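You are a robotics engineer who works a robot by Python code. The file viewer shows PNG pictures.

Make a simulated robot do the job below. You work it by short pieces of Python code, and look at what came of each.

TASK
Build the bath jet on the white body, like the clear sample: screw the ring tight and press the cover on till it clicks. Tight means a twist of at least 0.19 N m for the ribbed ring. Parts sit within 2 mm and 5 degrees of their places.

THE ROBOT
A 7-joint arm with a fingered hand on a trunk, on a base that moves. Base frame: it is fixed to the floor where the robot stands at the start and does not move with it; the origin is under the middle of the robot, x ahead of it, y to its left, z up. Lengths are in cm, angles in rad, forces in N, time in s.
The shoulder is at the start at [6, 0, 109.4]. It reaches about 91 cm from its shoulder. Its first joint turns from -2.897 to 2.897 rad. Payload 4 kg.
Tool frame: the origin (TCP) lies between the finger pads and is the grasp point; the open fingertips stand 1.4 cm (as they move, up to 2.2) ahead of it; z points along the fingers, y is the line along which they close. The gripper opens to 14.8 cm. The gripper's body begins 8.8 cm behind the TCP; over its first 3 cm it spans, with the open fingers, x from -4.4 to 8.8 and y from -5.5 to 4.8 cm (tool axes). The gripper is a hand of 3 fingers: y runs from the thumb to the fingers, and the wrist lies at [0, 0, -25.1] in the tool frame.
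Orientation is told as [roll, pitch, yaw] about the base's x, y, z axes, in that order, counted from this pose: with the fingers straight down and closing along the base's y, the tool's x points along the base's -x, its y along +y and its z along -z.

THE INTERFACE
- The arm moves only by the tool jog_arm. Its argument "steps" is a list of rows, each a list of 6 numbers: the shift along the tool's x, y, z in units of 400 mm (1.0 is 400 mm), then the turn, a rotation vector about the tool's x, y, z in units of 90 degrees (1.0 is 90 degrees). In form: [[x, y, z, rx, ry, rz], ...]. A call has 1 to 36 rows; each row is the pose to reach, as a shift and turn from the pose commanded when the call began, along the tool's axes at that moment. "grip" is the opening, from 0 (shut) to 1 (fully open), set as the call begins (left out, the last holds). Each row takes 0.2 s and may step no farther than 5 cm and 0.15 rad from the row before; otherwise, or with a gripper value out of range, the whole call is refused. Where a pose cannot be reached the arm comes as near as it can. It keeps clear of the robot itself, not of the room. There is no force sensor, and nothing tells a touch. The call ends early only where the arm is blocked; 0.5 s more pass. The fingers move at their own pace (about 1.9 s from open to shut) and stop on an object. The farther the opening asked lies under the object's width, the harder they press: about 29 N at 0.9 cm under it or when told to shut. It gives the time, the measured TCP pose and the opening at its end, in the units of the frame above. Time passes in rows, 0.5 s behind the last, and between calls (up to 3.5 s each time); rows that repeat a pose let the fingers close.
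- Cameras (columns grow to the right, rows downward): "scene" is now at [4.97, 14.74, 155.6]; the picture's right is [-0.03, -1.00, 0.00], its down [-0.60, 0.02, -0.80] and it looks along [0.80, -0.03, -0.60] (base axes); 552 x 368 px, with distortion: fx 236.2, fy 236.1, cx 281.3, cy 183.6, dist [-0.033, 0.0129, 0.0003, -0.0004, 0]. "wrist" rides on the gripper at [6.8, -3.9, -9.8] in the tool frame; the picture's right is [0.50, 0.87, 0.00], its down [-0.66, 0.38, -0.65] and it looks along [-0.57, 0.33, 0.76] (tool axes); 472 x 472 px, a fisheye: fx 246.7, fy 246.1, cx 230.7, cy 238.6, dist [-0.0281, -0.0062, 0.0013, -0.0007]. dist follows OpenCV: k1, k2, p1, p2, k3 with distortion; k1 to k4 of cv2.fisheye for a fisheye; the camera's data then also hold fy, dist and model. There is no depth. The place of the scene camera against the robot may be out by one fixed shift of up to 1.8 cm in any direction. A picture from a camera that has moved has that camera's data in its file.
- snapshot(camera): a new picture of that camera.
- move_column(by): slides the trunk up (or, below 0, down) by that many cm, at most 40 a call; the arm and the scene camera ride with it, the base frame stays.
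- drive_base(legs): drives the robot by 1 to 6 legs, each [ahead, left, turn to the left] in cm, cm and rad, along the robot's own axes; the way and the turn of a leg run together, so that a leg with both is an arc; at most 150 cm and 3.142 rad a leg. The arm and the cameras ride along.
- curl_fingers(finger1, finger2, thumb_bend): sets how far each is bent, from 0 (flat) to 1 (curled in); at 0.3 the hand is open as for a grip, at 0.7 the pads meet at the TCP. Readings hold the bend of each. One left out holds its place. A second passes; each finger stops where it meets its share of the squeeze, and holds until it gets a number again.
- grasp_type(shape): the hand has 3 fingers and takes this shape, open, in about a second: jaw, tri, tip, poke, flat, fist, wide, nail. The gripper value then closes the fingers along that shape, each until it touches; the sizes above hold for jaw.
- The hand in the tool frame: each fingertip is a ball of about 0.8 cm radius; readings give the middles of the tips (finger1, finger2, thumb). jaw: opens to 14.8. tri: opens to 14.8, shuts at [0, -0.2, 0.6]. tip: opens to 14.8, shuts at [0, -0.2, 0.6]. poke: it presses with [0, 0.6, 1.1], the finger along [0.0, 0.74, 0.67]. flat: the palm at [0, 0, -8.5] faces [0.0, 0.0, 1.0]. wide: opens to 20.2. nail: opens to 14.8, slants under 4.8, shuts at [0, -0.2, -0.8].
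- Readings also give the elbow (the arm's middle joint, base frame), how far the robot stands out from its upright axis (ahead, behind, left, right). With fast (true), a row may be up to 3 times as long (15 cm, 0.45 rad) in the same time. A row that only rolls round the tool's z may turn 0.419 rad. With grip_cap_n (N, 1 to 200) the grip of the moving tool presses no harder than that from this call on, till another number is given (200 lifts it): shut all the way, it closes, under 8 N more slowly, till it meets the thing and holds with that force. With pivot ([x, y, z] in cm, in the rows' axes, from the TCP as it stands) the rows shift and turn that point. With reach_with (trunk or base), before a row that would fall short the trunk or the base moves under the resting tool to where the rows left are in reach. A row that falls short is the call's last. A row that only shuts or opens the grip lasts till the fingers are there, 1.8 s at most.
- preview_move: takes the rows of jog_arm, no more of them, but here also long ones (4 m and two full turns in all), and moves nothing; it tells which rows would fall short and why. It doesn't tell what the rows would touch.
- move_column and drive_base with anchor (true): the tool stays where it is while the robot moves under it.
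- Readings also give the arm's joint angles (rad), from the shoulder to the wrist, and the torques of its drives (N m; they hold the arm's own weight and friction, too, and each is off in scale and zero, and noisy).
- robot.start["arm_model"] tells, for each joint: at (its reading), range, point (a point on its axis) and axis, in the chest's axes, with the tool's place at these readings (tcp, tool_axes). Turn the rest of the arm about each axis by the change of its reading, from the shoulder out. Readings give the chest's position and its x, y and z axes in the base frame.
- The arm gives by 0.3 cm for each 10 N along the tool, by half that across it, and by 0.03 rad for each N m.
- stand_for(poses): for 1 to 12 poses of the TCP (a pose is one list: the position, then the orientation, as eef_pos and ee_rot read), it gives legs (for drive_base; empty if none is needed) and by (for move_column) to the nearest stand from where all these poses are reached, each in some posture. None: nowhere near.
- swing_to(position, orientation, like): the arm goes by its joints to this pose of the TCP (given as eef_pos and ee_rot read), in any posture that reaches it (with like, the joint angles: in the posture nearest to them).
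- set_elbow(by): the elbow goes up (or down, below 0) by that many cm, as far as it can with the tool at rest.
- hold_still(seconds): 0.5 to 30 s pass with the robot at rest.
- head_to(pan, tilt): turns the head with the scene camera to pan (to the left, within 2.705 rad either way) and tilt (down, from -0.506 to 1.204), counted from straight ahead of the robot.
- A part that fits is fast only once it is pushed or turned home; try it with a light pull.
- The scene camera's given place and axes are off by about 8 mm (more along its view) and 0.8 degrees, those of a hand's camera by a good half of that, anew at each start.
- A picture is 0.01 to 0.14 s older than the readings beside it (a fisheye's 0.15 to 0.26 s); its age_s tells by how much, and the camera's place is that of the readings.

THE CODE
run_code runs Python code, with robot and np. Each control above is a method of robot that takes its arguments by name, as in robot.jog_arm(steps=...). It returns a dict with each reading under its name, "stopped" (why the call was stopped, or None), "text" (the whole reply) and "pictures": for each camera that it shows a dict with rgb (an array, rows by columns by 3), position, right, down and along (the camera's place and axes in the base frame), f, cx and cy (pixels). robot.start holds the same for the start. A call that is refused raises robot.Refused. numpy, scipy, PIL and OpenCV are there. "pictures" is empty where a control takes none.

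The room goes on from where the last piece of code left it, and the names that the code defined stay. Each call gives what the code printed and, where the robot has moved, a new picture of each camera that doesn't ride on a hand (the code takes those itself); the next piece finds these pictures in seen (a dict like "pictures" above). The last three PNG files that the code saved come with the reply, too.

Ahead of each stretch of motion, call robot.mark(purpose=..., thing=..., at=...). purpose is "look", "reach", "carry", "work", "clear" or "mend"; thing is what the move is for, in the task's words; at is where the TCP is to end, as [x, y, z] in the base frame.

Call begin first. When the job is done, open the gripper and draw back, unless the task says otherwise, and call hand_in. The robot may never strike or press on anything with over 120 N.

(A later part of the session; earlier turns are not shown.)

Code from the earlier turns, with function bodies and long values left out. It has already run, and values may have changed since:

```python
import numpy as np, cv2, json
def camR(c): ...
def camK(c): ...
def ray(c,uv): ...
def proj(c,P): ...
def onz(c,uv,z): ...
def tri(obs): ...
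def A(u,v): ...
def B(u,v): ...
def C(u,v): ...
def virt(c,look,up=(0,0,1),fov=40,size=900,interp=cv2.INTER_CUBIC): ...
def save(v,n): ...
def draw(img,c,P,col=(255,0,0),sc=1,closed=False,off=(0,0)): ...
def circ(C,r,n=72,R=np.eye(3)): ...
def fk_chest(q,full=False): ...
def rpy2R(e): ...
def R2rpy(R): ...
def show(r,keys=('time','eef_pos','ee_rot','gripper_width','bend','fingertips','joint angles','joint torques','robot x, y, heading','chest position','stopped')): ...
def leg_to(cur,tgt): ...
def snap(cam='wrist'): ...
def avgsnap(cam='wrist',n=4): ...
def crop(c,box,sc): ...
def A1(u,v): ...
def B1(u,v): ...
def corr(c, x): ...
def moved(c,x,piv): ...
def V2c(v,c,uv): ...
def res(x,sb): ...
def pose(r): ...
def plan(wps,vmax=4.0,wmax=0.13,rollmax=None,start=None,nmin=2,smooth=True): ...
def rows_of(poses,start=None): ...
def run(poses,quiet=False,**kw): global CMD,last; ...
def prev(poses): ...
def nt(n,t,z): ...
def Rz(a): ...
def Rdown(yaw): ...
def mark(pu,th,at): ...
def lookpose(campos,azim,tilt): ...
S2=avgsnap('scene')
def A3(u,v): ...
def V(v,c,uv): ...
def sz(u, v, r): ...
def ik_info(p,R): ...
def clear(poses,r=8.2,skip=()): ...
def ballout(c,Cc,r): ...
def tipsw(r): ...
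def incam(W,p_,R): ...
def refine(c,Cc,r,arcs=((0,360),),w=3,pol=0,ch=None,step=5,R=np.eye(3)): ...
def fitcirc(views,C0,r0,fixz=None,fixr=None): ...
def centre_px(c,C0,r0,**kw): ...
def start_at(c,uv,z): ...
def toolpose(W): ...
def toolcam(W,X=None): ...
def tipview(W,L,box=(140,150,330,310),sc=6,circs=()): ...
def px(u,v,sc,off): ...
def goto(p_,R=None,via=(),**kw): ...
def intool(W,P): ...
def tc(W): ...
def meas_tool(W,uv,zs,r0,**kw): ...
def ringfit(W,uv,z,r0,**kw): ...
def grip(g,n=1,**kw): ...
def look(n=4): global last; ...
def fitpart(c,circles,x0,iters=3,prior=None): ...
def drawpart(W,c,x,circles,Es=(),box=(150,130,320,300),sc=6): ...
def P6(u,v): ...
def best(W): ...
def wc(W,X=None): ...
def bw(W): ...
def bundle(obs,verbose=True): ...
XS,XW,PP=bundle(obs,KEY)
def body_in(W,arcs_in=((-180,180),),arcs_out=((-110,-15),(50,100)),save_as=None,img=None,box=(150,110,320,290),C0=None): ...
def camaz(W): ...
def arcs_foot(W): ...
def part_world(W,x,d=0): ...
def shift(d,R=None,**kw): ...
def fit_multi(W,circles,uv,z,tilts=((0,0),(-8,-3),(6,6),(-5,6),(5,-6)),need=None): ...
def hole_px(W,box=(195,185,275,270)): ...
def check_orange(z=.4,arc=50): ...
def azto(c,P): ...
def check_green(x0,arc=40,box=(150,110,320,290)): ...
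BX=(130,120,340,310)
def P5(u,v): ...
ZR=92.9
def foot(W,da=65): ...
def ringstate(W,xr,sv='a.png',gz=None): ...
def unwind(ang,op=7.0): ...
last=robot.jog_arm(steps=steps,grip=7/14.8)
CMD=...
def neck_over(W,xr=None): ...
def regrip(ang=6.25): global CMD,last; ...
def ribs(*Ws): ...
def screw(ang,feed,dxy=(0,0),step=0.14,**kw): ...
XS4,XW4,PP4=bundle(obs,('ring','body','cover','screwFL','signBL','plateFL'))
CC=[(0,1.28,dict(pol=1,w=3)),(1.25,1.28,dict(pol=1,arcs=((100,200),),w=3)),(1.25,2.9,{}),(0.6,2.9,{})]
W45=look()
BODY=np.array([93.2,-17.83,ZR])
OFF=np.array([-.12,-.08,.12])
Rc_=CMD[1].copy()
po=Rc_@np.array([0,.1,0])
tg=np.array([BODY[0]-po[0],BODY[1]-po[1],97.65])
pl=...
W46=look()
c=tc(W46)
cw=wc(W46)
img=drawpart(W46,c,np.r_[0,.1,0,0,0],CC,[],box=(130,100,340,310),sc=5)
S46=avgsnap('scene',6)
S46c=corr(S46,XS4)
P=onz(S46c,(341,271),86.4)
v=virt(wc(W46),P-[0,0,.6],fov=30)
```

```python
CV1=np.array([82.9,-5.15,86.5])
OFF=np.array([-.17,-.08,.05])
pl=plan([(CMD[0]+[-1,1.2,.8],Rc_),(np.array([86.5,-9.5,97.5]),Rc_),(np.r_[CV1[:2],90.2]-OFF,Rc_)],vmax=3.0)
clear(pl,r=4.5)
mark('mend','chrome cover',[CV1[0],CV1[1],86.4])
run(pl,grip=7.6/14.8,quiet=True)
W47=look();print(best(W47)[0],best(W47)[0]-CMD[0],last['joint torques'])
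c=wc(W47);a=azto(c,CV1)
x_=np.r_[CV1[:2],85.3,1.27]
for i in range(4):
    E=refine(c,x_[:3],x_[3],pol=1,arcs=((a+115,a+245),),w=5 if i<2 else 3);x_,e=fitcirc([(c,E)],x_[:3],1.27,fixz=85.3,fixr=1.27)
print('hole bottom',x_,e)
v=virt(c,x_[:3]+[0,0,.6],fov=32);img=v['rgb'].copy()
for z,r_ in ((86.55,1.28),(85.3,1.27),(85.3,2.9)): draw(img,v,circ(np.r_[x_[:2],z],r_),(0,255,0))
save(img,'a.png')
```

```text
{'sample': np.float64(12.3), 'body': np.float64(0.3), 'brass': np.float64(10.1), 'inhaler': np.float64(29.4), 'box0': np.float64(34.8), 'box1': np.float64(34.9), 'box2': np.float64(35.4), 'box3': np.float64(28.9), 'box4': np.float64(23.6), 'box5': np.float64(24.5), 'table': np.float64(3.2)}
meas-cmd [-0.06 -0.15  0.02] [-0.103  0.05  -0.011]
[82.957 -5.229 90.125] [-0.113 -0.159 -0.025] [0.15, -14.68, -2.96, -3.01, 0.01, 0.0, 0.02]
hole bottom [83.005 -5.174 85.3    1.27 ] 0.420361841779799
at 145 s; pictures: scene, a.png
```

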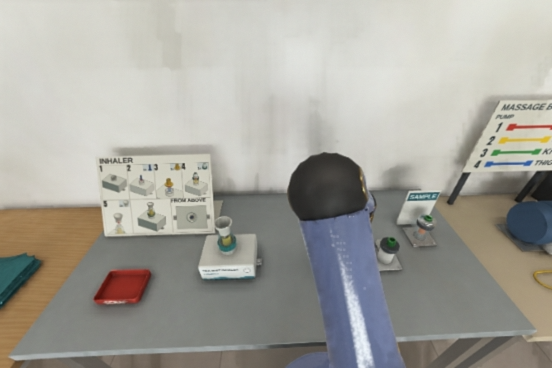

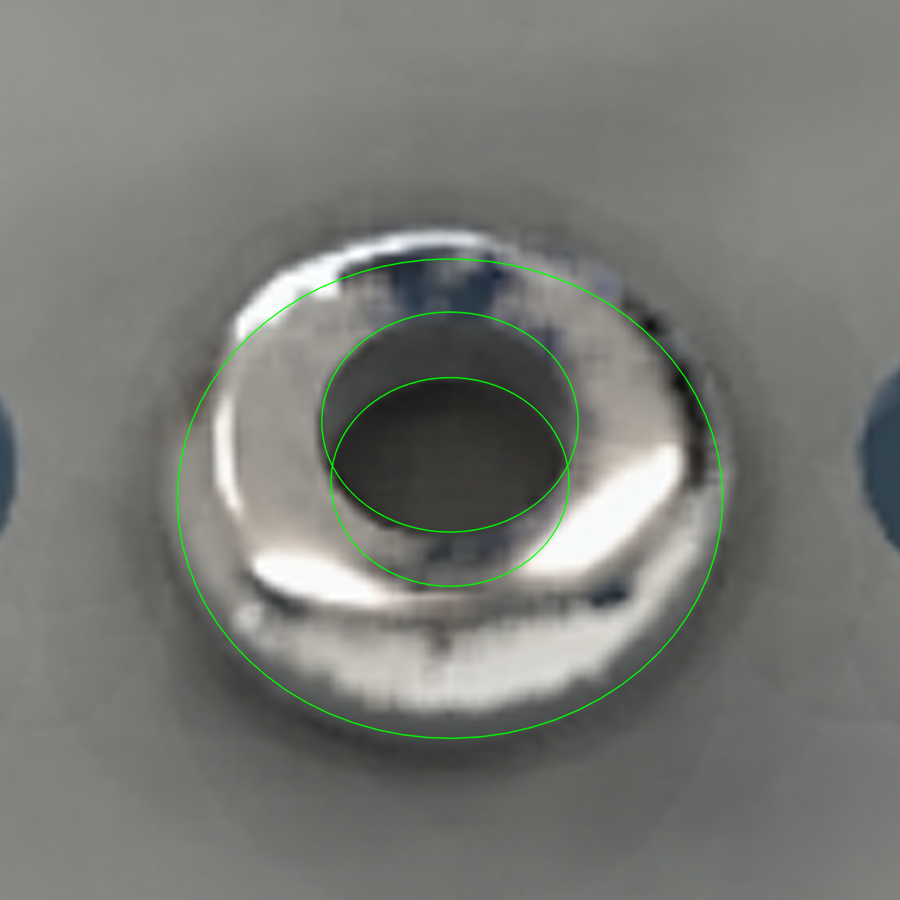

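```python
OFF=np.array([-.16,-.1,0])
goto([83.02,-5.18,86.3],via=[([83.02,-5.18,87.0],None)],vmax=1.2,grip=6.7/14.8,quiet=True)
t1=last['joint torques']
W48=look();show(last,('gripper_width','fingertips','joint torques','joint angles'));print(t1,best(W48)[0],CMD[0])
c=tc(W48);img=drawpart(W48,c,np.r_[0,0,-.2,0,0],CC,[],box=BX,sc=5);save(img,'a.png')
```

```text
meas-cmd [-0.01 -0.15  0.22] [-0.153 -0.053 -0.068]
gripper_width 6.72
fingertips [[3.63, 1.95, 0.61], [-3.58, 2.03, 0.66], [0.0, -4.17, 0.53]]
joint torques [-0.04, -12.57, -2.3, -1.79, 0.13, -0.01, 0.06]
joint angles [-0.401, 0.661, -0.735, 2.035, 0.681, 0.705, 1.642]
[-0.31, -12.1, -2.4, -1.69, 0.04, 0.11, 0.09] [83.14  -5.285 86.537] [83.18 -5.08 86.3 ]
at 147 s; pictures: scene, a.png
```

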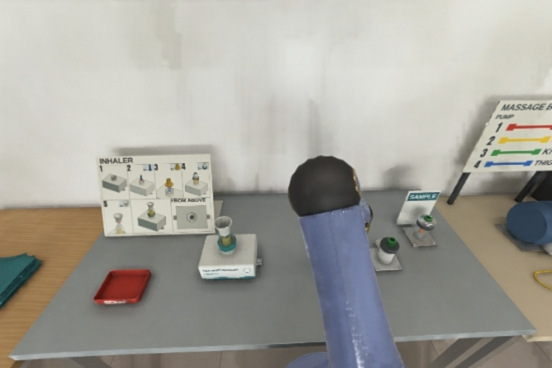

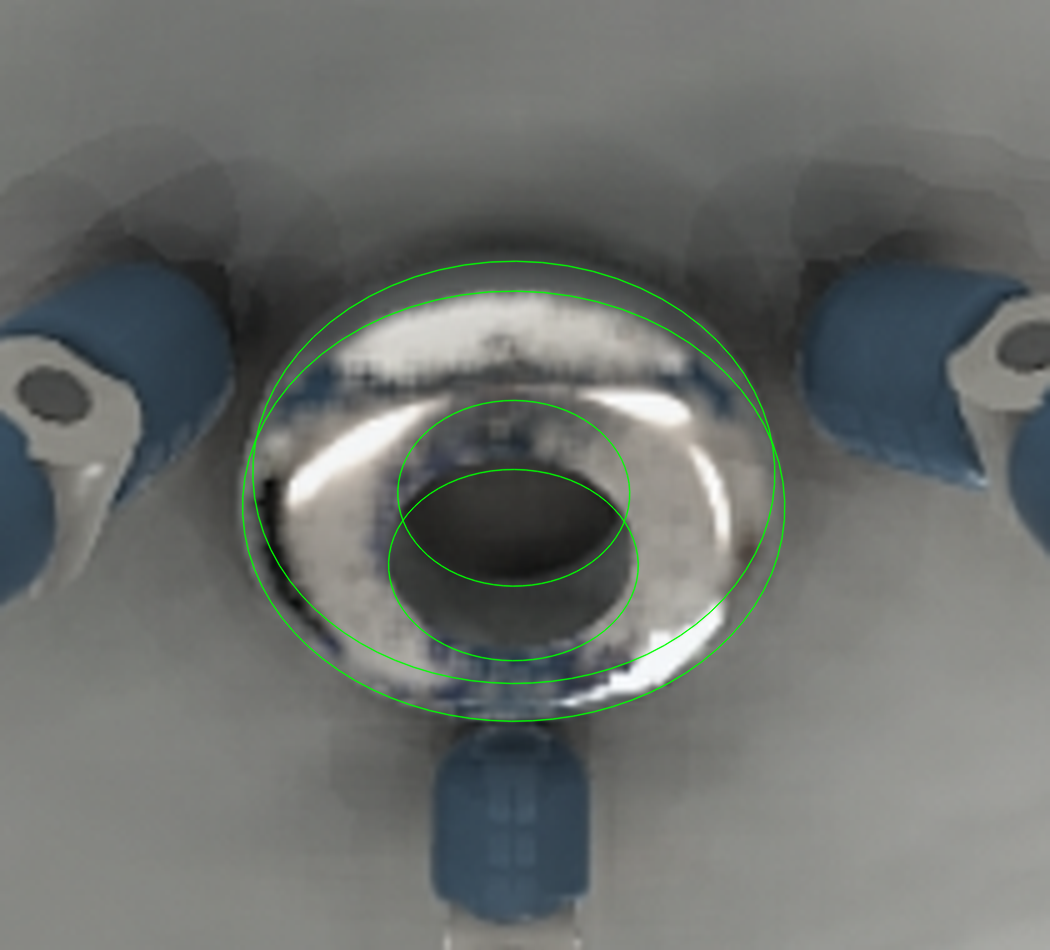

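```python
grip(0,grip_cap_n=10,quiet=True);show(last,('gripper_width','fingertips','joint torques'))
Wg=avgsnap()
run([(CMD[0]+[0,0,d],CMD[1]) for d in (.3,.7,1.2,1.6,1.8)],quiet=True)
W49=look();show(last,('gripper_width','fingertips'))
last=robot.hold_still(seconds=1.0);W50=avgsnap();W50['L']=last;show(last,('gripper_width','fingertips'))
c=tc(W49)
save(np.hstack([drawpart(W,c,np.r_[0,.1,-.1,0,0],CC,[],box=(160,150,310,290),sc=4) for W in (Wg,W49,W50)]),'a.png')
def shift_between(A,B,box=(185,190,285,255)):
    a=A['rgb'][box[1]:box[3],box[0]:box[2]].mean(2).astype(np.float32);b=B['rgb'][box[1]:box[3],box[0]:box[2]].mean(2).astype(np.float32)
    M=np.eye(2,3,dtype=np.float32);cv2.findTransformECC(a,b,M,cv2.MOTION_TRANSLATION);return M[:,2]
print(shift_between(Wg,W49),shift_between(W49,W50),shift_between(W45,W50))
```

```text
meas-cmd [-0.07 -0.25  0.1 ] [-0.103  0.05  -0.068]
gripper_width 5.23
fingertips [[3.13, 1.85, 0.42], [-3.04, 1.79, 0.49], [0.08, -3.0, 0.46]]
joint torques [-0.05, -13.76, -2.05, -1.97, 0.27, 0.01, 0.02]
meas-cmd [-0.11 -0.03  0.07] [ 0.     0.    -0.068]
gripper_width 5.21
fingertips [[3.13, 1.85, 0.42], [-3.04, 1.79, 0.49], [0.08, -3.0, 0.46]]
gripper_width 5.21
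fingertips [[3.13, 1.85, 0.42], [-3.04, 1.79, 0.49], [0.08, -3.0, 0.46]]
[-0.142 -0.589] [ 0.002 -0.027] [3.6   3.453]
at 151 s; pictures: scene, a.png
```

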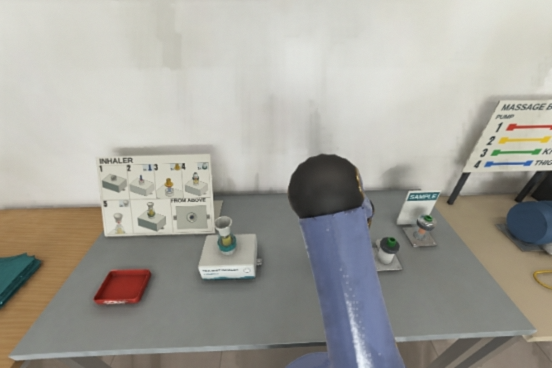

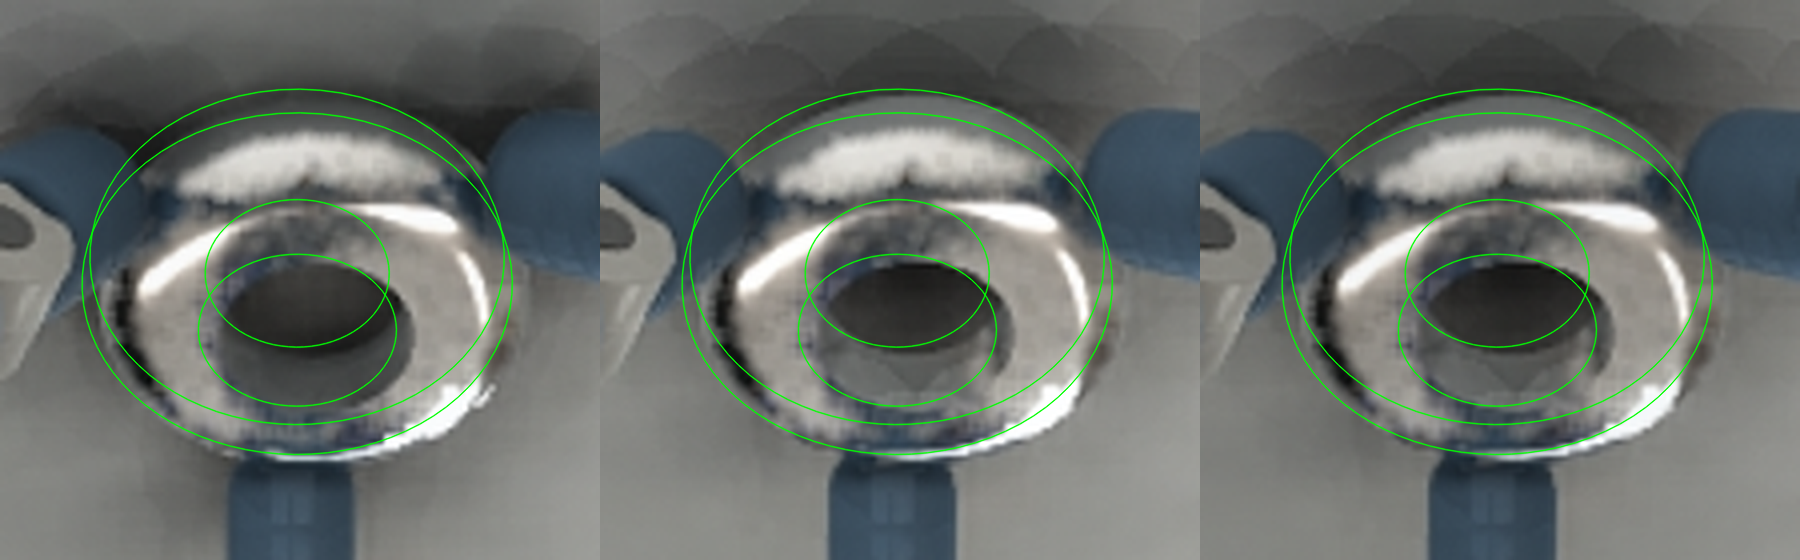

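```python
xcv=np.array([0.06,0.3,-0.15,0,0])
OFF=np.array([-.09,-.02,.17])
po=Rc_@np.r_[xcv[:2],0]
tg=np.array([BODY[0]-po[0],BODY[1]-po[1],97.55])
pl=plan([(np.array([84,-6.5,93]),Rc_),(np.array([87.5,-11,98.3]),Rc_),(np.array([92.6,-16.8,98.6]),Rc_),(tg-OFF,Rc_)],vmax=1.9)
print(len(pl),tg);clear(pl,r=3.6)
mark('carry','chrome cover',[tg[0],tg[1],95.2])
run(pl,quiet=True)
W51=look();show(last,('gripper_width','fingertips','joint torques','joint angles'));print(best(W51)[0])
c=tc(W51);cw=wc(W51);img=drawpart(W51,c,xcv,CC,[],box=(130,100,340,310),sc=5)
draw(img,cw,circ(np.r_[BODY[:2],93.55],2.83),sc=5,off=(130,100));draw(img,cw,circ(np.r_[BODY[:2],92.0],2.83),sc=5,off=(130,100))
save(img,'a.png');save(crop(W51,(160,130,310,280),7),'b.png')
```

```text
14 [ 93.276 -17.534  97.55 ]
{'sample': np.float64(12.2), 'body': np.float64(-0.0), 'brass': np.float64(9.8), 'inhaler': np.float64(30.3), 'box0': np.float64(35.5), 'box1': np.float64(35.7), 'box2': np.float64(36.2), 'box3': np.float64(29.7), 'box4': np.float64(24.3), 'box5': np.float64(25.3), 'table': np.float64(1.9)}
meas-cmd [-0.206  0.014  0.15 ] [-0.05  -0.103 -0.068]
gripper_width 5.18
fingertips [[3.0, 1.71, 0.57], [-3.06, 1.79, 0.53], [0.08, -3.0, 0.46]]
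joint torques [0.06, -17.69, -3.78, -3.68, 0.02, -0.02, 0.04]
joint angles [-0.091, 0.703, -0.85, 1.567, 0.567, 1.131, 1.525]
[ 93.163 -17.483  97.489]
at 155 s; pictures: scene, a.png, b.png
```

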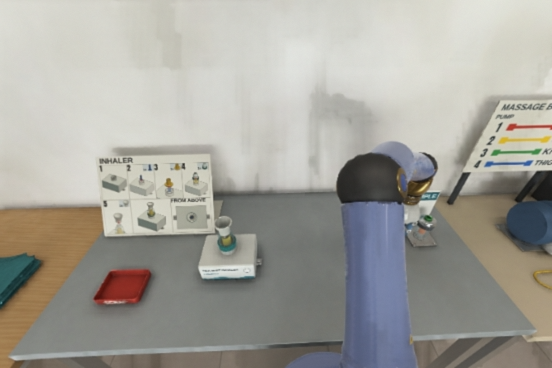

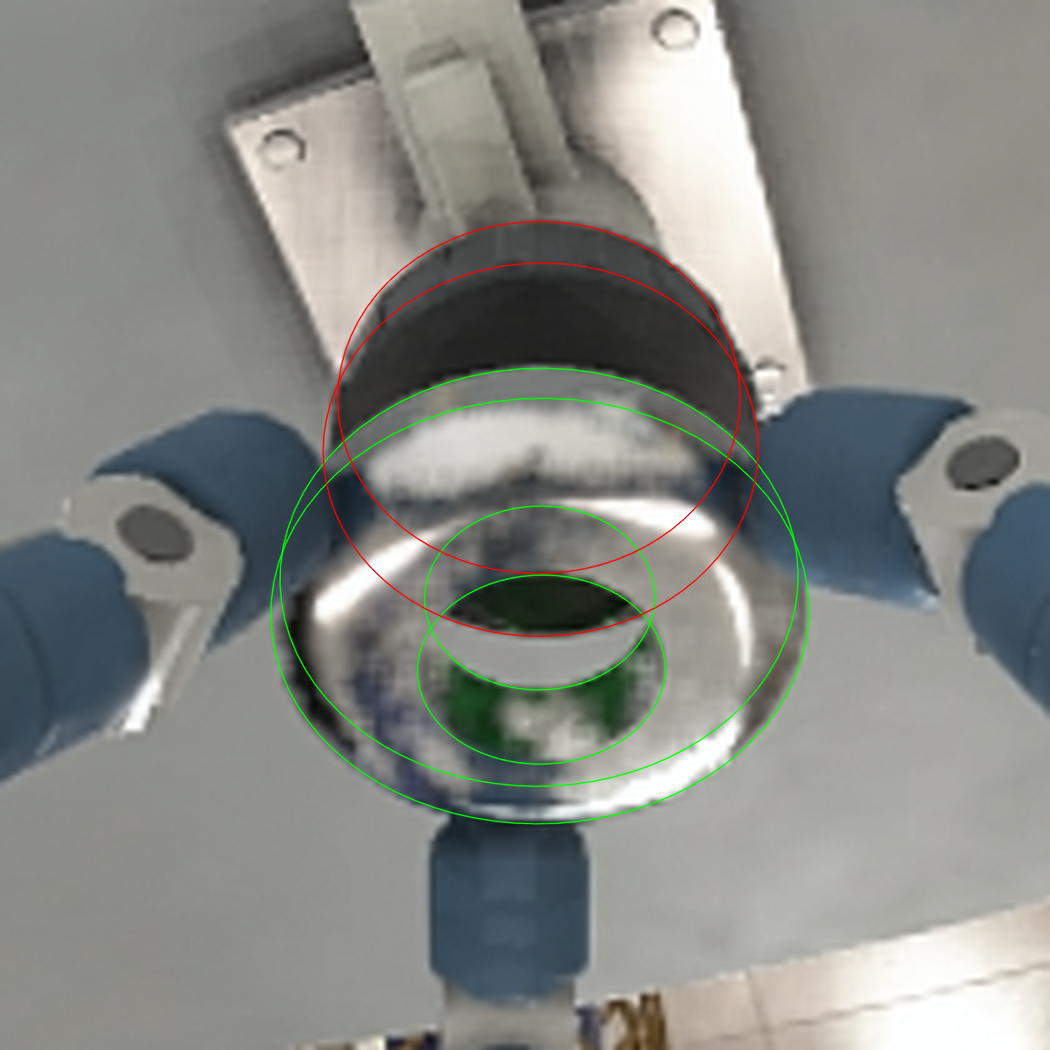

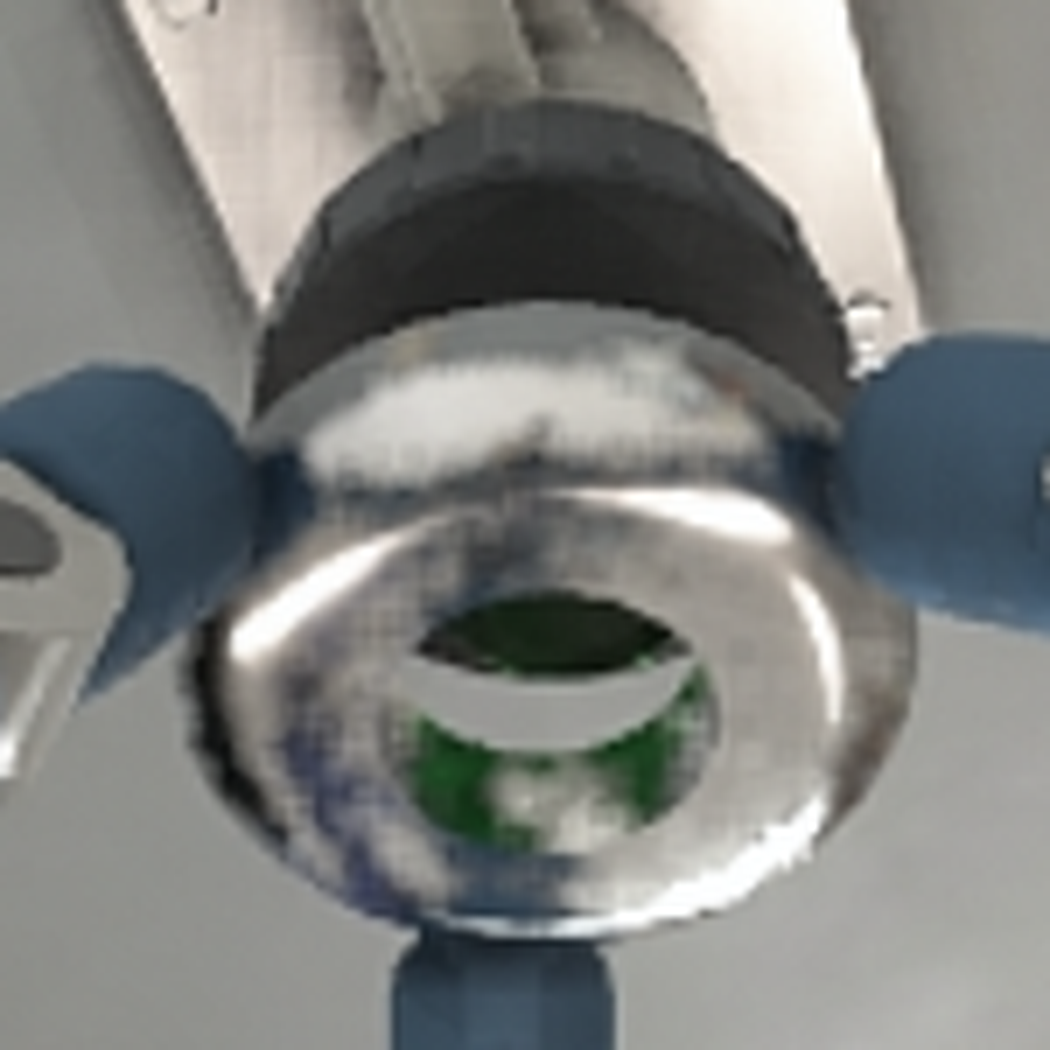

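```python
c=tc(W51);cw=wc(W51);a=azto(cw,BODY)
CF=[(1.25,2.9,dict(pol=-1,arcs=((-68,8),),w=2)),(1.25,1.28,dict(pol=-1,arcs=((95,205),),w=2)),(0,1.28,dict(pol=1,arcs=((-65,5),),w=2))]
x51,e,Es=fitpart(c,CF,xcv,iters=4,prior=[.3,.3,.1,.02,.02]);print(x51[:3],np.degrees(x51[3:]),e,[len(E) for E in Es])
def ringxy(W,z=91.97):
    cw=wc(W);a=azto(cw,BODY);x=np.r_[BODY[:2],z,2.83]
    for i in range(3):
        E=refine(cw,x[:3],2.83,pol=1,arcs=((a-70,a+70),),w=3);x,e=fitcirc([(cw,E)],x[:3],2.83,fixz=z,fixr=2.83)
    return x[:3],e
rx,e=ringxy(W51);print('ring',rx,e,'W46',ringxy(W46))
hb=part_world(W51,x51,1.25);print('cover hole bottom',hb,'offset',hb-rx)
d=np.clip((rx-hb)[:2],-.2,.2);print(d)
mark('carry','chrome cover',[93.3,-17.55,95.2])
p_=CMD[0].copy()
run([(p_+np.r_[d*f,-h],Rc_) for f,h in ((.8,.1),(1,.3),(1,.55),(1,.8),(1,1.1),(1,1.4),(1,1.6))],quiet=True)
W52=look();show(last,('gripper_width','fingertips','joint torques'));print(best(W52)[0],CMD[0])
img=drawpart(W52,tc(W52),x51,CC,[],box=(140,120,330,300),sc=6);save(img,'a.png')
```

```text
[ 0.087  0.291 -0.165] [ 1.053 -0.367] 0.24142711210769002 [16, 22, 14]
ring [ 93.197 -17.905  91.97 ] 0.503211733297983 W46 (array([ 93.212, -17.865,  91.97 ]), np.float64(0.43426538446314156))
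cover hole bottom [ 93.119 -17.759  96.404] offset [-0.078  0.146  4.434]
[ 0.078 -0.146]
meas-cmd [-0.024 -0.03   0.07 ] [-0.05  -0.103 -0.068]
gripper_width 5.19
fingertips [[3.08, 1.72, 0.58], [-3.06, 1.71, 0.56], [0.08, -3.0, 0.46]]
joint torques [1.17, -17.51, -4.5, -3.13, -0.54, -0.13, 0.04]
[ 93.354 -17.736  95.935] [ 93.444 -17.66   95.78 ]
at 157 s; pictures: scene, a.png
```

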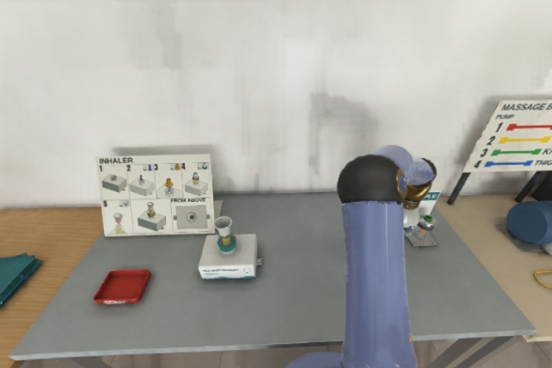

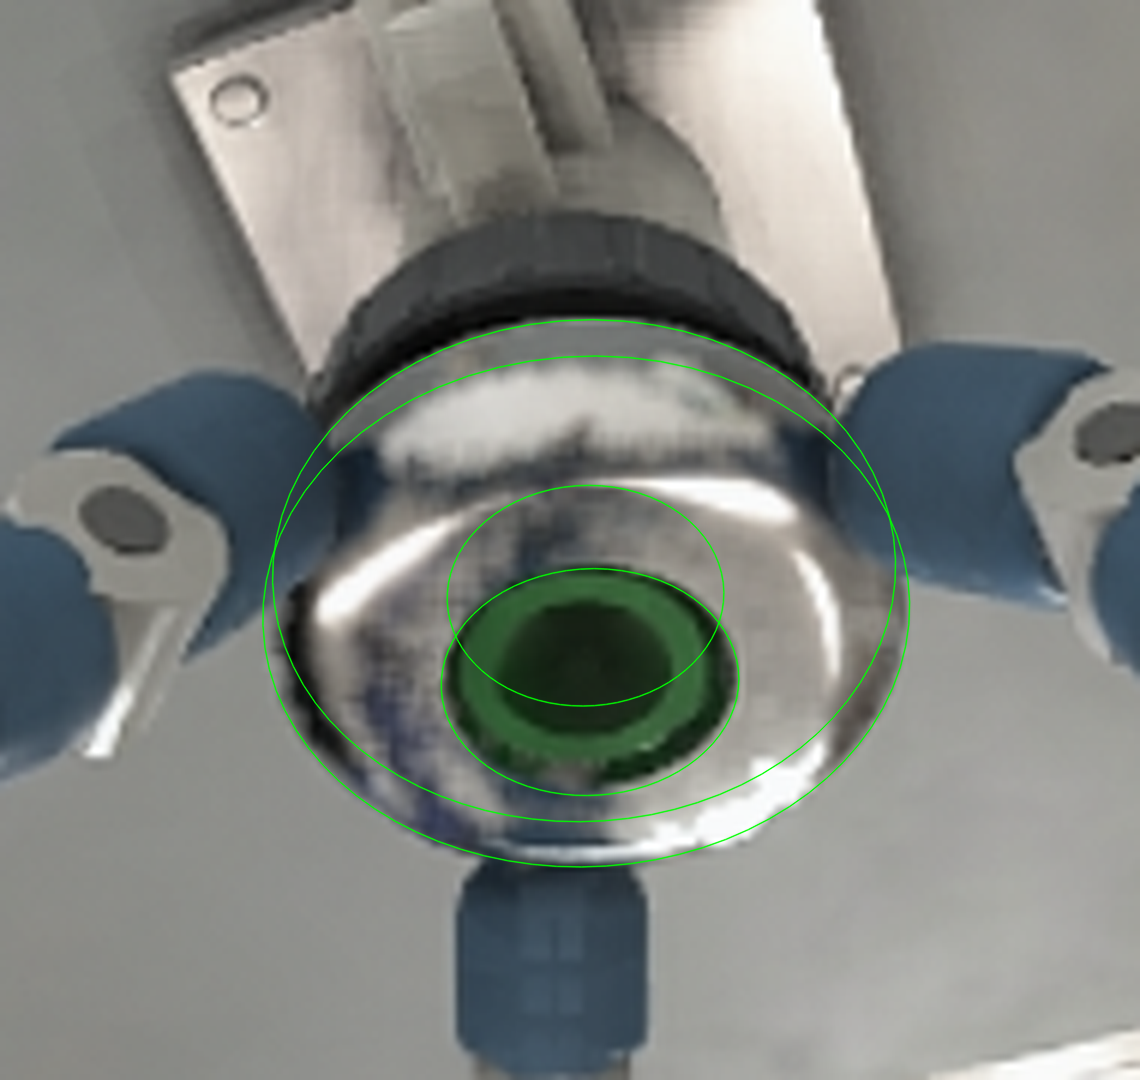

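```python
mark('work','chrome cover',[93.3,-17.6,94.8])
p_=CMD[0].copy()
run([(p_+np.r_[-.02,.08,-h],Rc_) for h in (.15,.4,.65,.85,1.0,1.1)],quiet=True);t1=last['joint torques']
W53=look();show(last,('gripper_width','fingertips','joint torques'));print(t1,best(W53)[0],CMD[0])
def coverstate(W,xc,name='a.png'):
    c=tc(W);h=np.array([-.866,.5,0])
    def onplane(u): d=ray(c,u);return c['position']+d*((x51[:3]-c['position'])@h)/(d@h)
    bestg=None
    for dz in (-.2,-.5,-.8,-1.1):
        u,xg,eg,E=centre_px(c,xc[:3]+[0,0,dz],.765,pol=1,ch=(0,1,0),w=3)
        sc_=eg+abs(xg[3]-.765)*3+(len(E)<60)
        if bestg is None or sc_<bestg[0]: bestg=(sc_,u,E)
    G_=onplane(bestg[1])
    x=np.r_[xc[:2],xc[2]+1.25,2.9]
    for i in range(3):
        E=refine(c,x[:3],2.9,pol=-1,arcs=((-62,2),),w=4);Q=onz(c,E,x[2]);rr=np.median(np.linalg.norm(Q[:,:2]-x[:2],axis=1))
        x[2]-=(rr-2.9)*-1*(x[2]+9.9)/5.1
    print('green top',G_.round(2),'cover bottom z',x[2].round(2),'neck over cover bottom',round(x[2]-G_[2],2))
    img=drawpart(W,c,xc,CC[:1]+CC[2:3],[E,bestg[2]],box=(140,130,330,300),sc=6);save(img,name)
coverstate(W52,x51[:5]);coverstate(W53,x51)
save(crop(W53,(180,150,295,215),9),'b.png')
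```

```text
meas-cmd [ 0.006 -0.07   0.92 ] [ 0.029 -0.205 -0.01 ]
gripper_width 4.64
fingertips [[2.75, 1.52, 0.51], [-2.82, 1.49, 0.48], [0.02, -2.83, 0.65]]
joint torques [1.82, -10.21, -2.38, -0.6, -0.75, -0.62, 0.04]
[2.29, -9.53, -2.49, -0.71, -0.66, -0.64, 0.01] [ 93.398 -17.737  95.461] [ 93.424 -17.58   94.68 ]
green top [ 0.01  0.15 -0.68] cover bottom z 1.13 neck over cover bottom 1.81
green top [ 0.04  0.21 -0.36] cover bottom z 0.89 neck over cover bottom 1.25
at 159 s; pictures: scene, a.png, b.png
```

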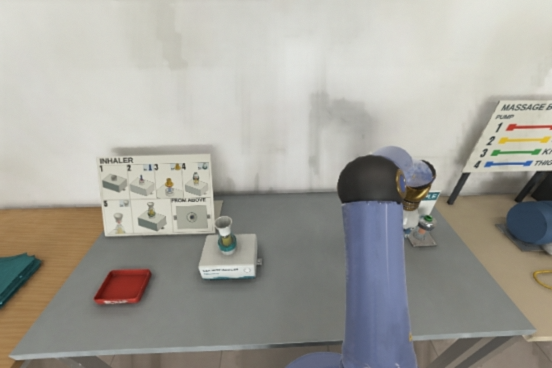

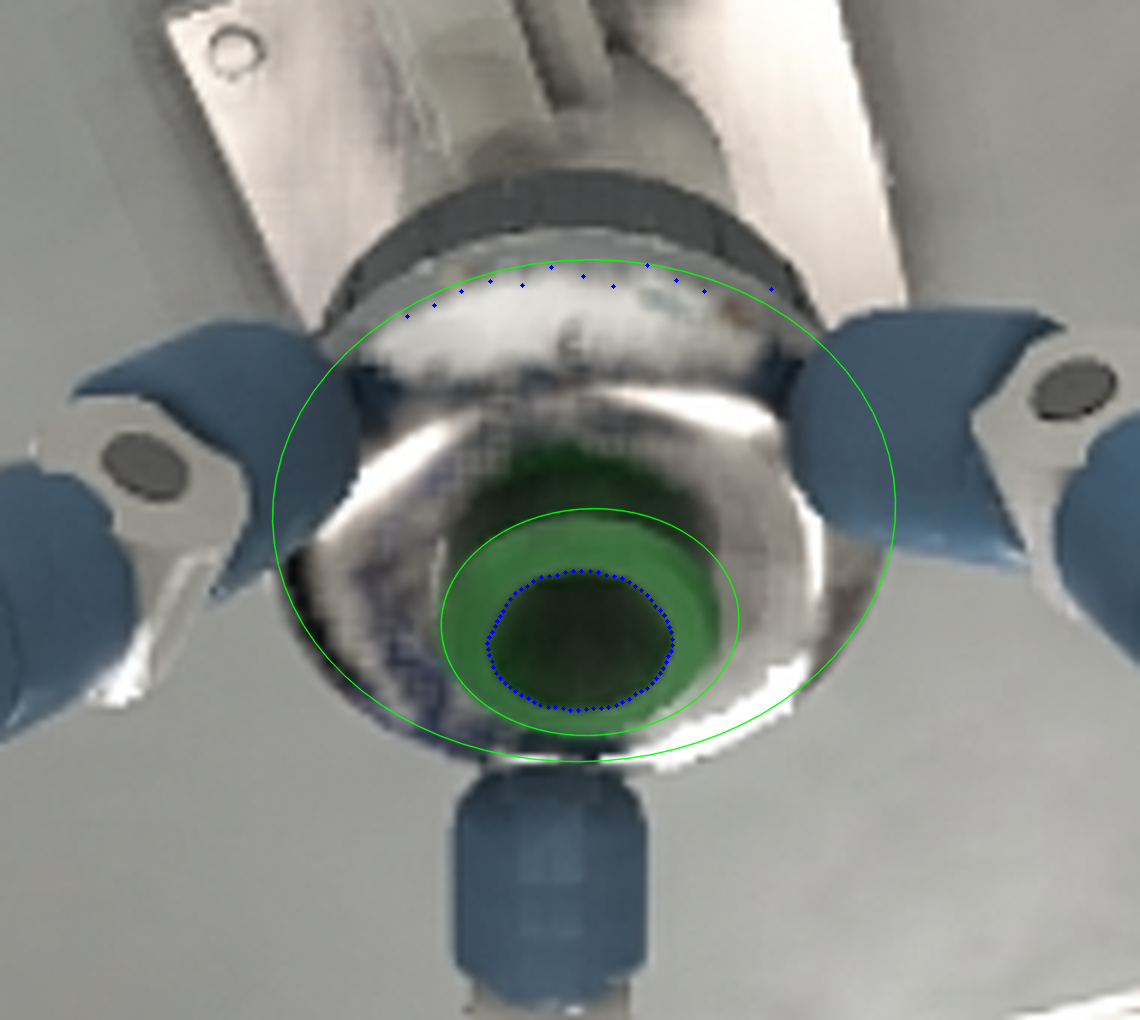

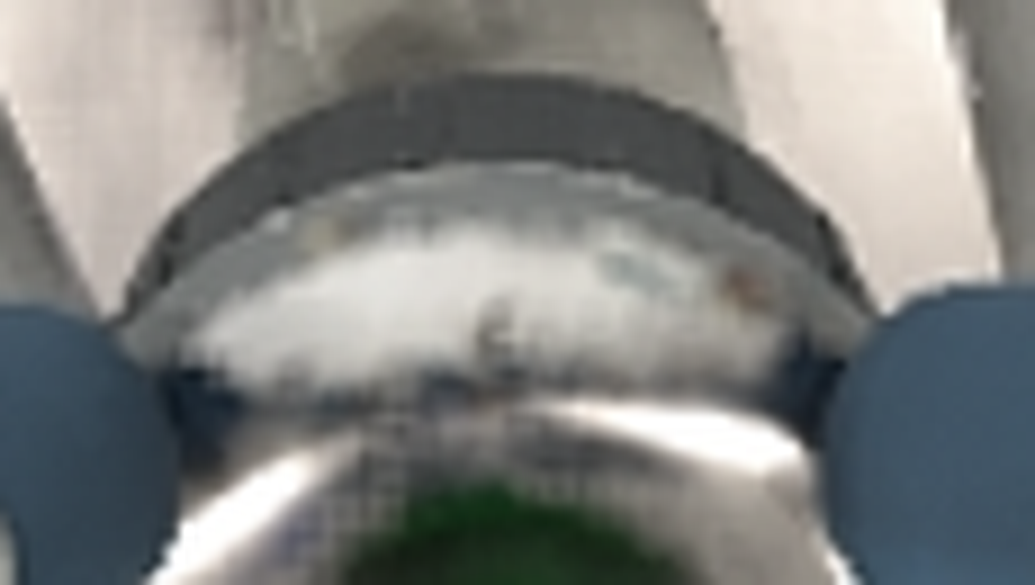

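```python
def cover_h(W,arc=32):
    """height of the cover's lower edge and the ring's, below the green top (cm), and the cover's band in px"""
    c=tc(W);g0=intool(W,np.r_[BODY[:2],95.75]);bestg=None
    for dz in (-.3,0,.3):
        u,xg,eg,E=centre_px(c,g0+[0,0,dz],.765,pol=1,ch=(0,1,0),w=3)
        sc_=eg+abs(xg[3]-.765)*3+(len(E)<60)
        if bestg is None or sc_<bestg[0]: bestg=(sc_,u,E)
    G_=onz(c,bestg[1],g0[2]);out=[]
    for dz,r_,pol in ((2.15,2.9,-1),(3.78,2.85,1)):
        E=refine(c,G_+[0,0,dz],r_,pol=pol,arcs=((-30-arc,-30+arc),),w=3,step=2)
        zs=np.arange(dz-1,dz+1,.01);er=[abs(np.median(np.linalg.norm(onz(c,E,G_[2]+z)[:,:2]-G_[:2],axis=1))-r_) for z in zs]
        out.append(round(zs[np.argmin(er)],2))
    print('green',G_.round(2),'cover edge, ring edge under it',out,'difference',round(out[1]-out[0],2))
cover_h(W53)
p_=CMD[0].copy()
run([(p_+np.r_[-.06,.08,-h],Rc_) for h in (.15,.3,.45,.6)],quiet=True);t1=last['joint torques']
W54=look();show(last,('gripper_width','fingertips','joint torques'));print(t1,best(W54)[0],CMD[0]);cover_h(W54)
save(np.hstack([crop(W,(160,140,310,280),6) for W in (W53,W54)]),'a.png')
```

```text
green [ 0.06  0.2  -0.39] cover edge, ring edge under it [np.float64(2.05), np.float64(3.53)] difference 1.48
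meas-cmd [ 0.026 -0.01   1.25 ] [ 0.136 -0.51   0.105]
gripper_width 4.81
fingertips [[2.69, 1.57, 0.53], [-2.76, 1.66, 0.41], [0.05, -2.77, 0.5]]
joint torques [0.91, -2.77, 0.42, 2.5, -0.76, 0.22, 0.04]
[1.64, -2.34, 0.69, 2.42, -0.7, 0.23, 0.04] [ 93.384 -17.652  95.267] [ 93.364 -17.5    94.08 ]
green [ 0.09  0.24 -0.5 ] cover edge, ring edge under it [np.float64(2.05), np.float64(3.55)] difference 1.5
at 161 s; pictures: scene, a.png
```

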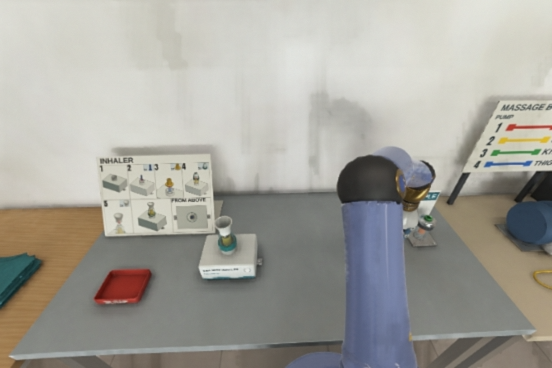

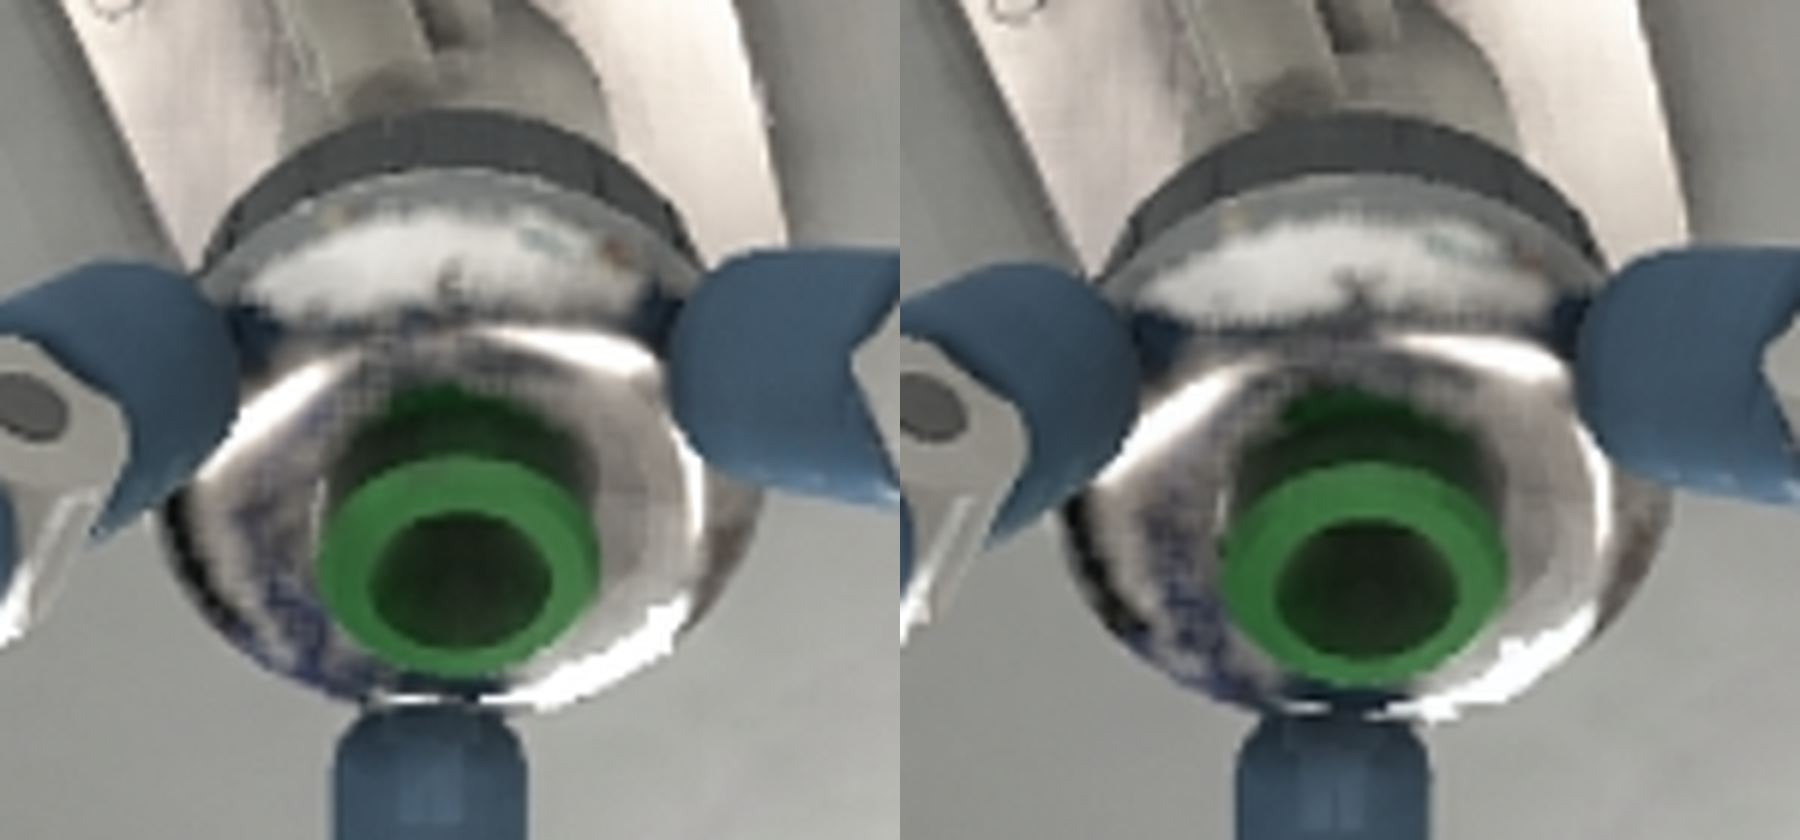

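```python
mark('work','chrome cover',[93.3,-17.65,94.95])
p_=CMD[0].copy()
run([(np.r_[p_[:2],z],Rc_) for z in (94.5,94.95,95.2)],quiet=True,grip=5.2/14.8)
run([(np.r_[p_[:2]+[0,-.1],z],Rc_) for z in (95.2,95.1,94.9,94.8)],quiet=True,grip=6.8/14.8);print('free',last['joint torques']);t0=last['joint torques']
W55=look();print('free',last['joint torques'],best(W55)[0]);cover_h(W55)
grip(0,grip_cap_n=6,quiet=True);show(last,('gripper_width','fingertips','joint torques'))
base=np.mean([t0,W55['L']['joint torques']],0)
for k in range(4):
    run([(CMD[0]+[0,0,.1],Rc_)],quiet=True);d=np.array(last['joint torques'])-base
    print(k,'torque change',d.round(2),'pull about',round(-d[1]/.48,1),'N',last['gripper_width'])
    if d[1]<-1.7: break
W56=look();print((np.array(last['joint torques'])-base).round(2),best(W56)[0]);cover_h(W56)
save(np.hstack([crop(W,(160,140,310,280),6) for W in (W55,W56)]),'a.png')
```

```text
meas-cmd [-0.024 -0.03   0.18 ] [-0.052  0.025 -0.125]
meas-cmd [-0.104 -0.32   0.08 ] [-0.052  0.025 -0.125]
free [0.16, -17.5, -3.65, -3.14, 0.08, -0.09, 0.02]
free [0.08, -17.86, -3.64, -3.55, 0.01, -0.02, 0.05] [ 93.202 -17.781  94.883]
green [ 0.09  0.12 -0.89] cover edge, ring edge under it [np.float64(2.07), np.float64(3.62)] difference 1.55
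meas-cmd [-0.094 -0.28   0.06 ] [-0.052  0.025 -0.125]
gripper_width 5.24
fingertips [[3.02, 1.77, 0.69], [-3.0, 1.81, 0.58], [0.03, -3.36, 0.62]]
joint torques [0.66, -17.39, -4.22, -3.01, -0.23, -0.13, 0.01]
meas-cmd [-0.084 -0.28   0.01 ] [-0.155  0.075 -0.125]
0 torque change [-0.34 -1.99 -0.82 -0.82  0.06 -0.18 -0.02] pull about 4.1 N 5.23
[ 0.02 -2.35 -0.68 -0.86  0.08 -0.14 -0.05] [ 93.223 -17.733  94.904]
green [ 0.07  0.17 -0.85] cover edge, ring edge under it [np.float64(2.07), np.float64(3.64)] difference 1.57
at 167 s; pictures: scene, a.png
```

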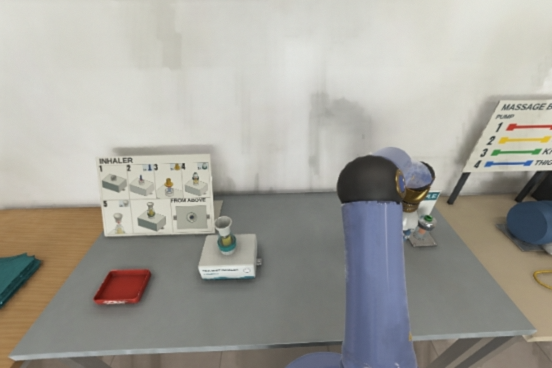

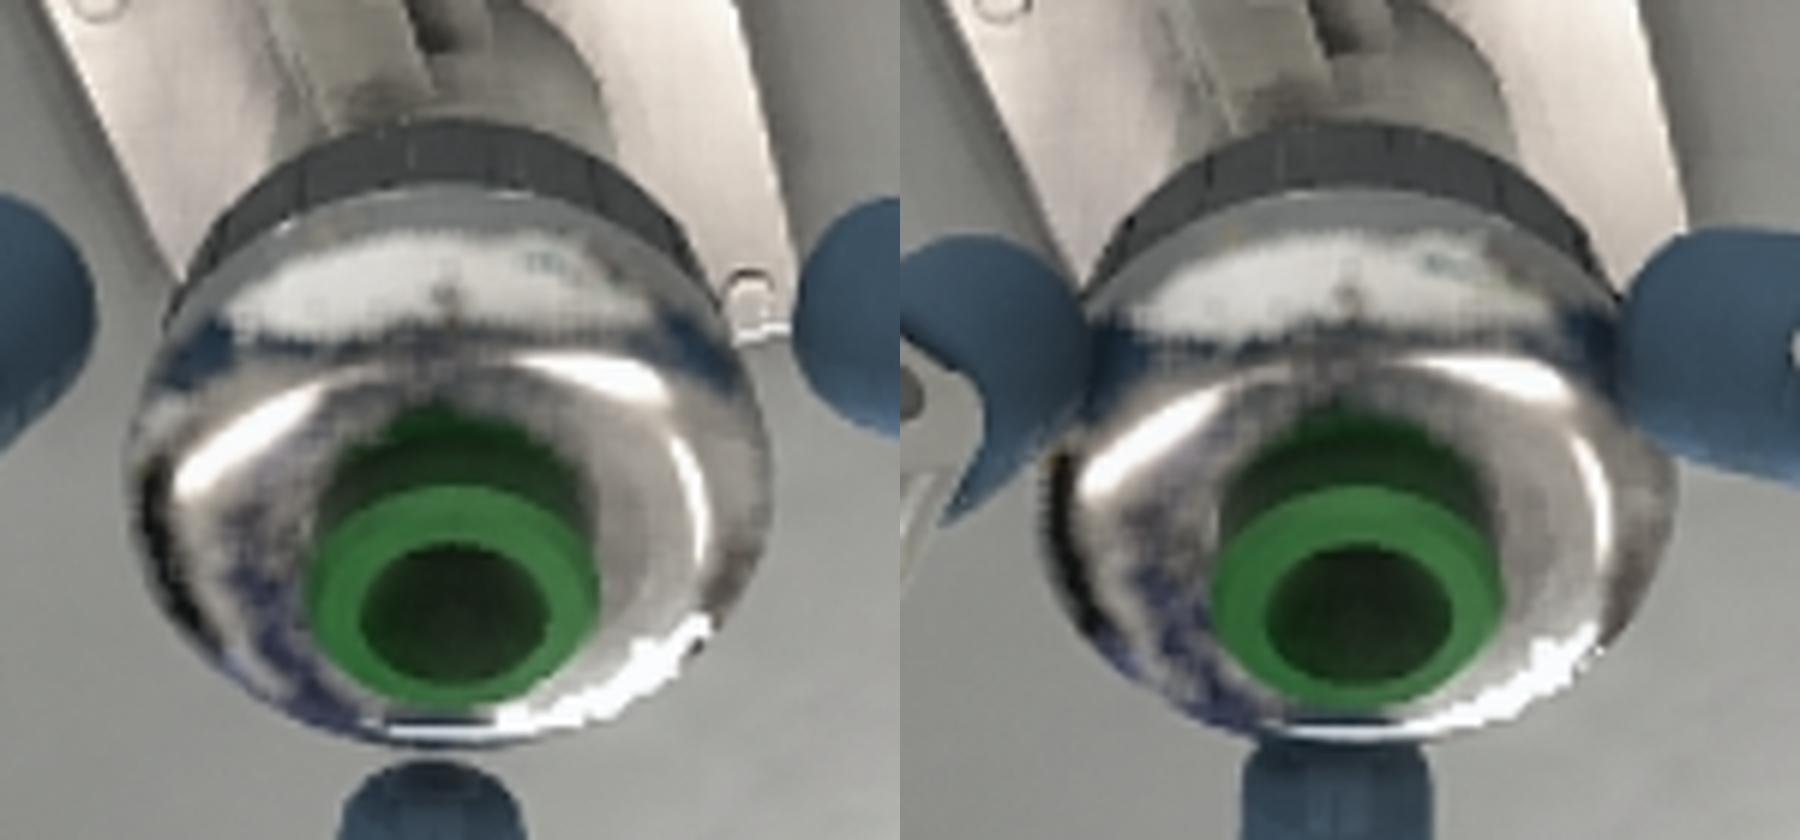

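```python
pe=np.array([70,-36,110.])
mark('clear','chrome cover',pe)
grip(1.0*8/14.8,quiet=True)
pl=plan([(CMD[0]+[0,0,5.5],Rc_),(np.array([86,-23,106.]),Rz(.35)@Rc_),(pe,Rz(1.2)@Rc_)],vmax=3.6)
clear(pl[3:]);prev(pl)
run(pl,grip=1.0)
W57=look();S57=avgsnap('scene',8)
save(crop(S57,(345,185,455,285),9),'a.png');save(crop(W57,(0,0,472,472),2),'b.png')
d=np.abs(S57['rgb'].astype(float)/S57['rgb'].mean()-S2['rgb'].astype(float)/S2['rgb'].mean()).mean(2)
save(np.vstack([crop(S2,(60,140,552,368),2),crop(S57,(60,140,552,368),2)]),'c.png')
```

```text
meas-cmd [-0.174 -0.02   0.1  ] [-0.128 -0.002 -0.011]
{'sample': np.float64(10.7), 'body': np.float64(6.8), 'brass': np.float64(14.7), 'inhaler': np.float64(42.0), 'box0': np.float64(48.9), 'box1': np.float64(48.7), 'box2': np.float64(48.8), 'box3': np.float64(43.2), 'box4': np.float64(38.0), 'box5': np.float64(38.2), 'table': np.float64(16.5)}
every row is in reach
fingertips at the last pose, as now bent (base frame): [[74.5, -35.0, 109.5], [68.4, -40.5, 109.5], [66.6, -32.6, 109.5]]
time 171.6
eef_pos [69.81, -36.21, 110.14]
ee_rot [-0.005, 0.001, -2.393]
gripper_width 14.73
bend [0.3, 0.3, 0.31]
fingertips [[7.09, 4.08, 0.67], [-7.11, 4.09, 0.59], [0.01, -8.14, 0.57]]
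joint angles [0.134, 0.003, -0.972, 1.925, 0.003, 1.218, 0.108]
joint torques [0.59, -4.92, -0.43, -4.14, 0.13, -0.05, 0.09]
chest position [37.69, -15.48, 109.41]
meas-cmd [-0.19 -0.21  0.14] [ 0.249  0.153 -0.172]
at 172 s; pictures: scene, a.png, b.png, c.png
```

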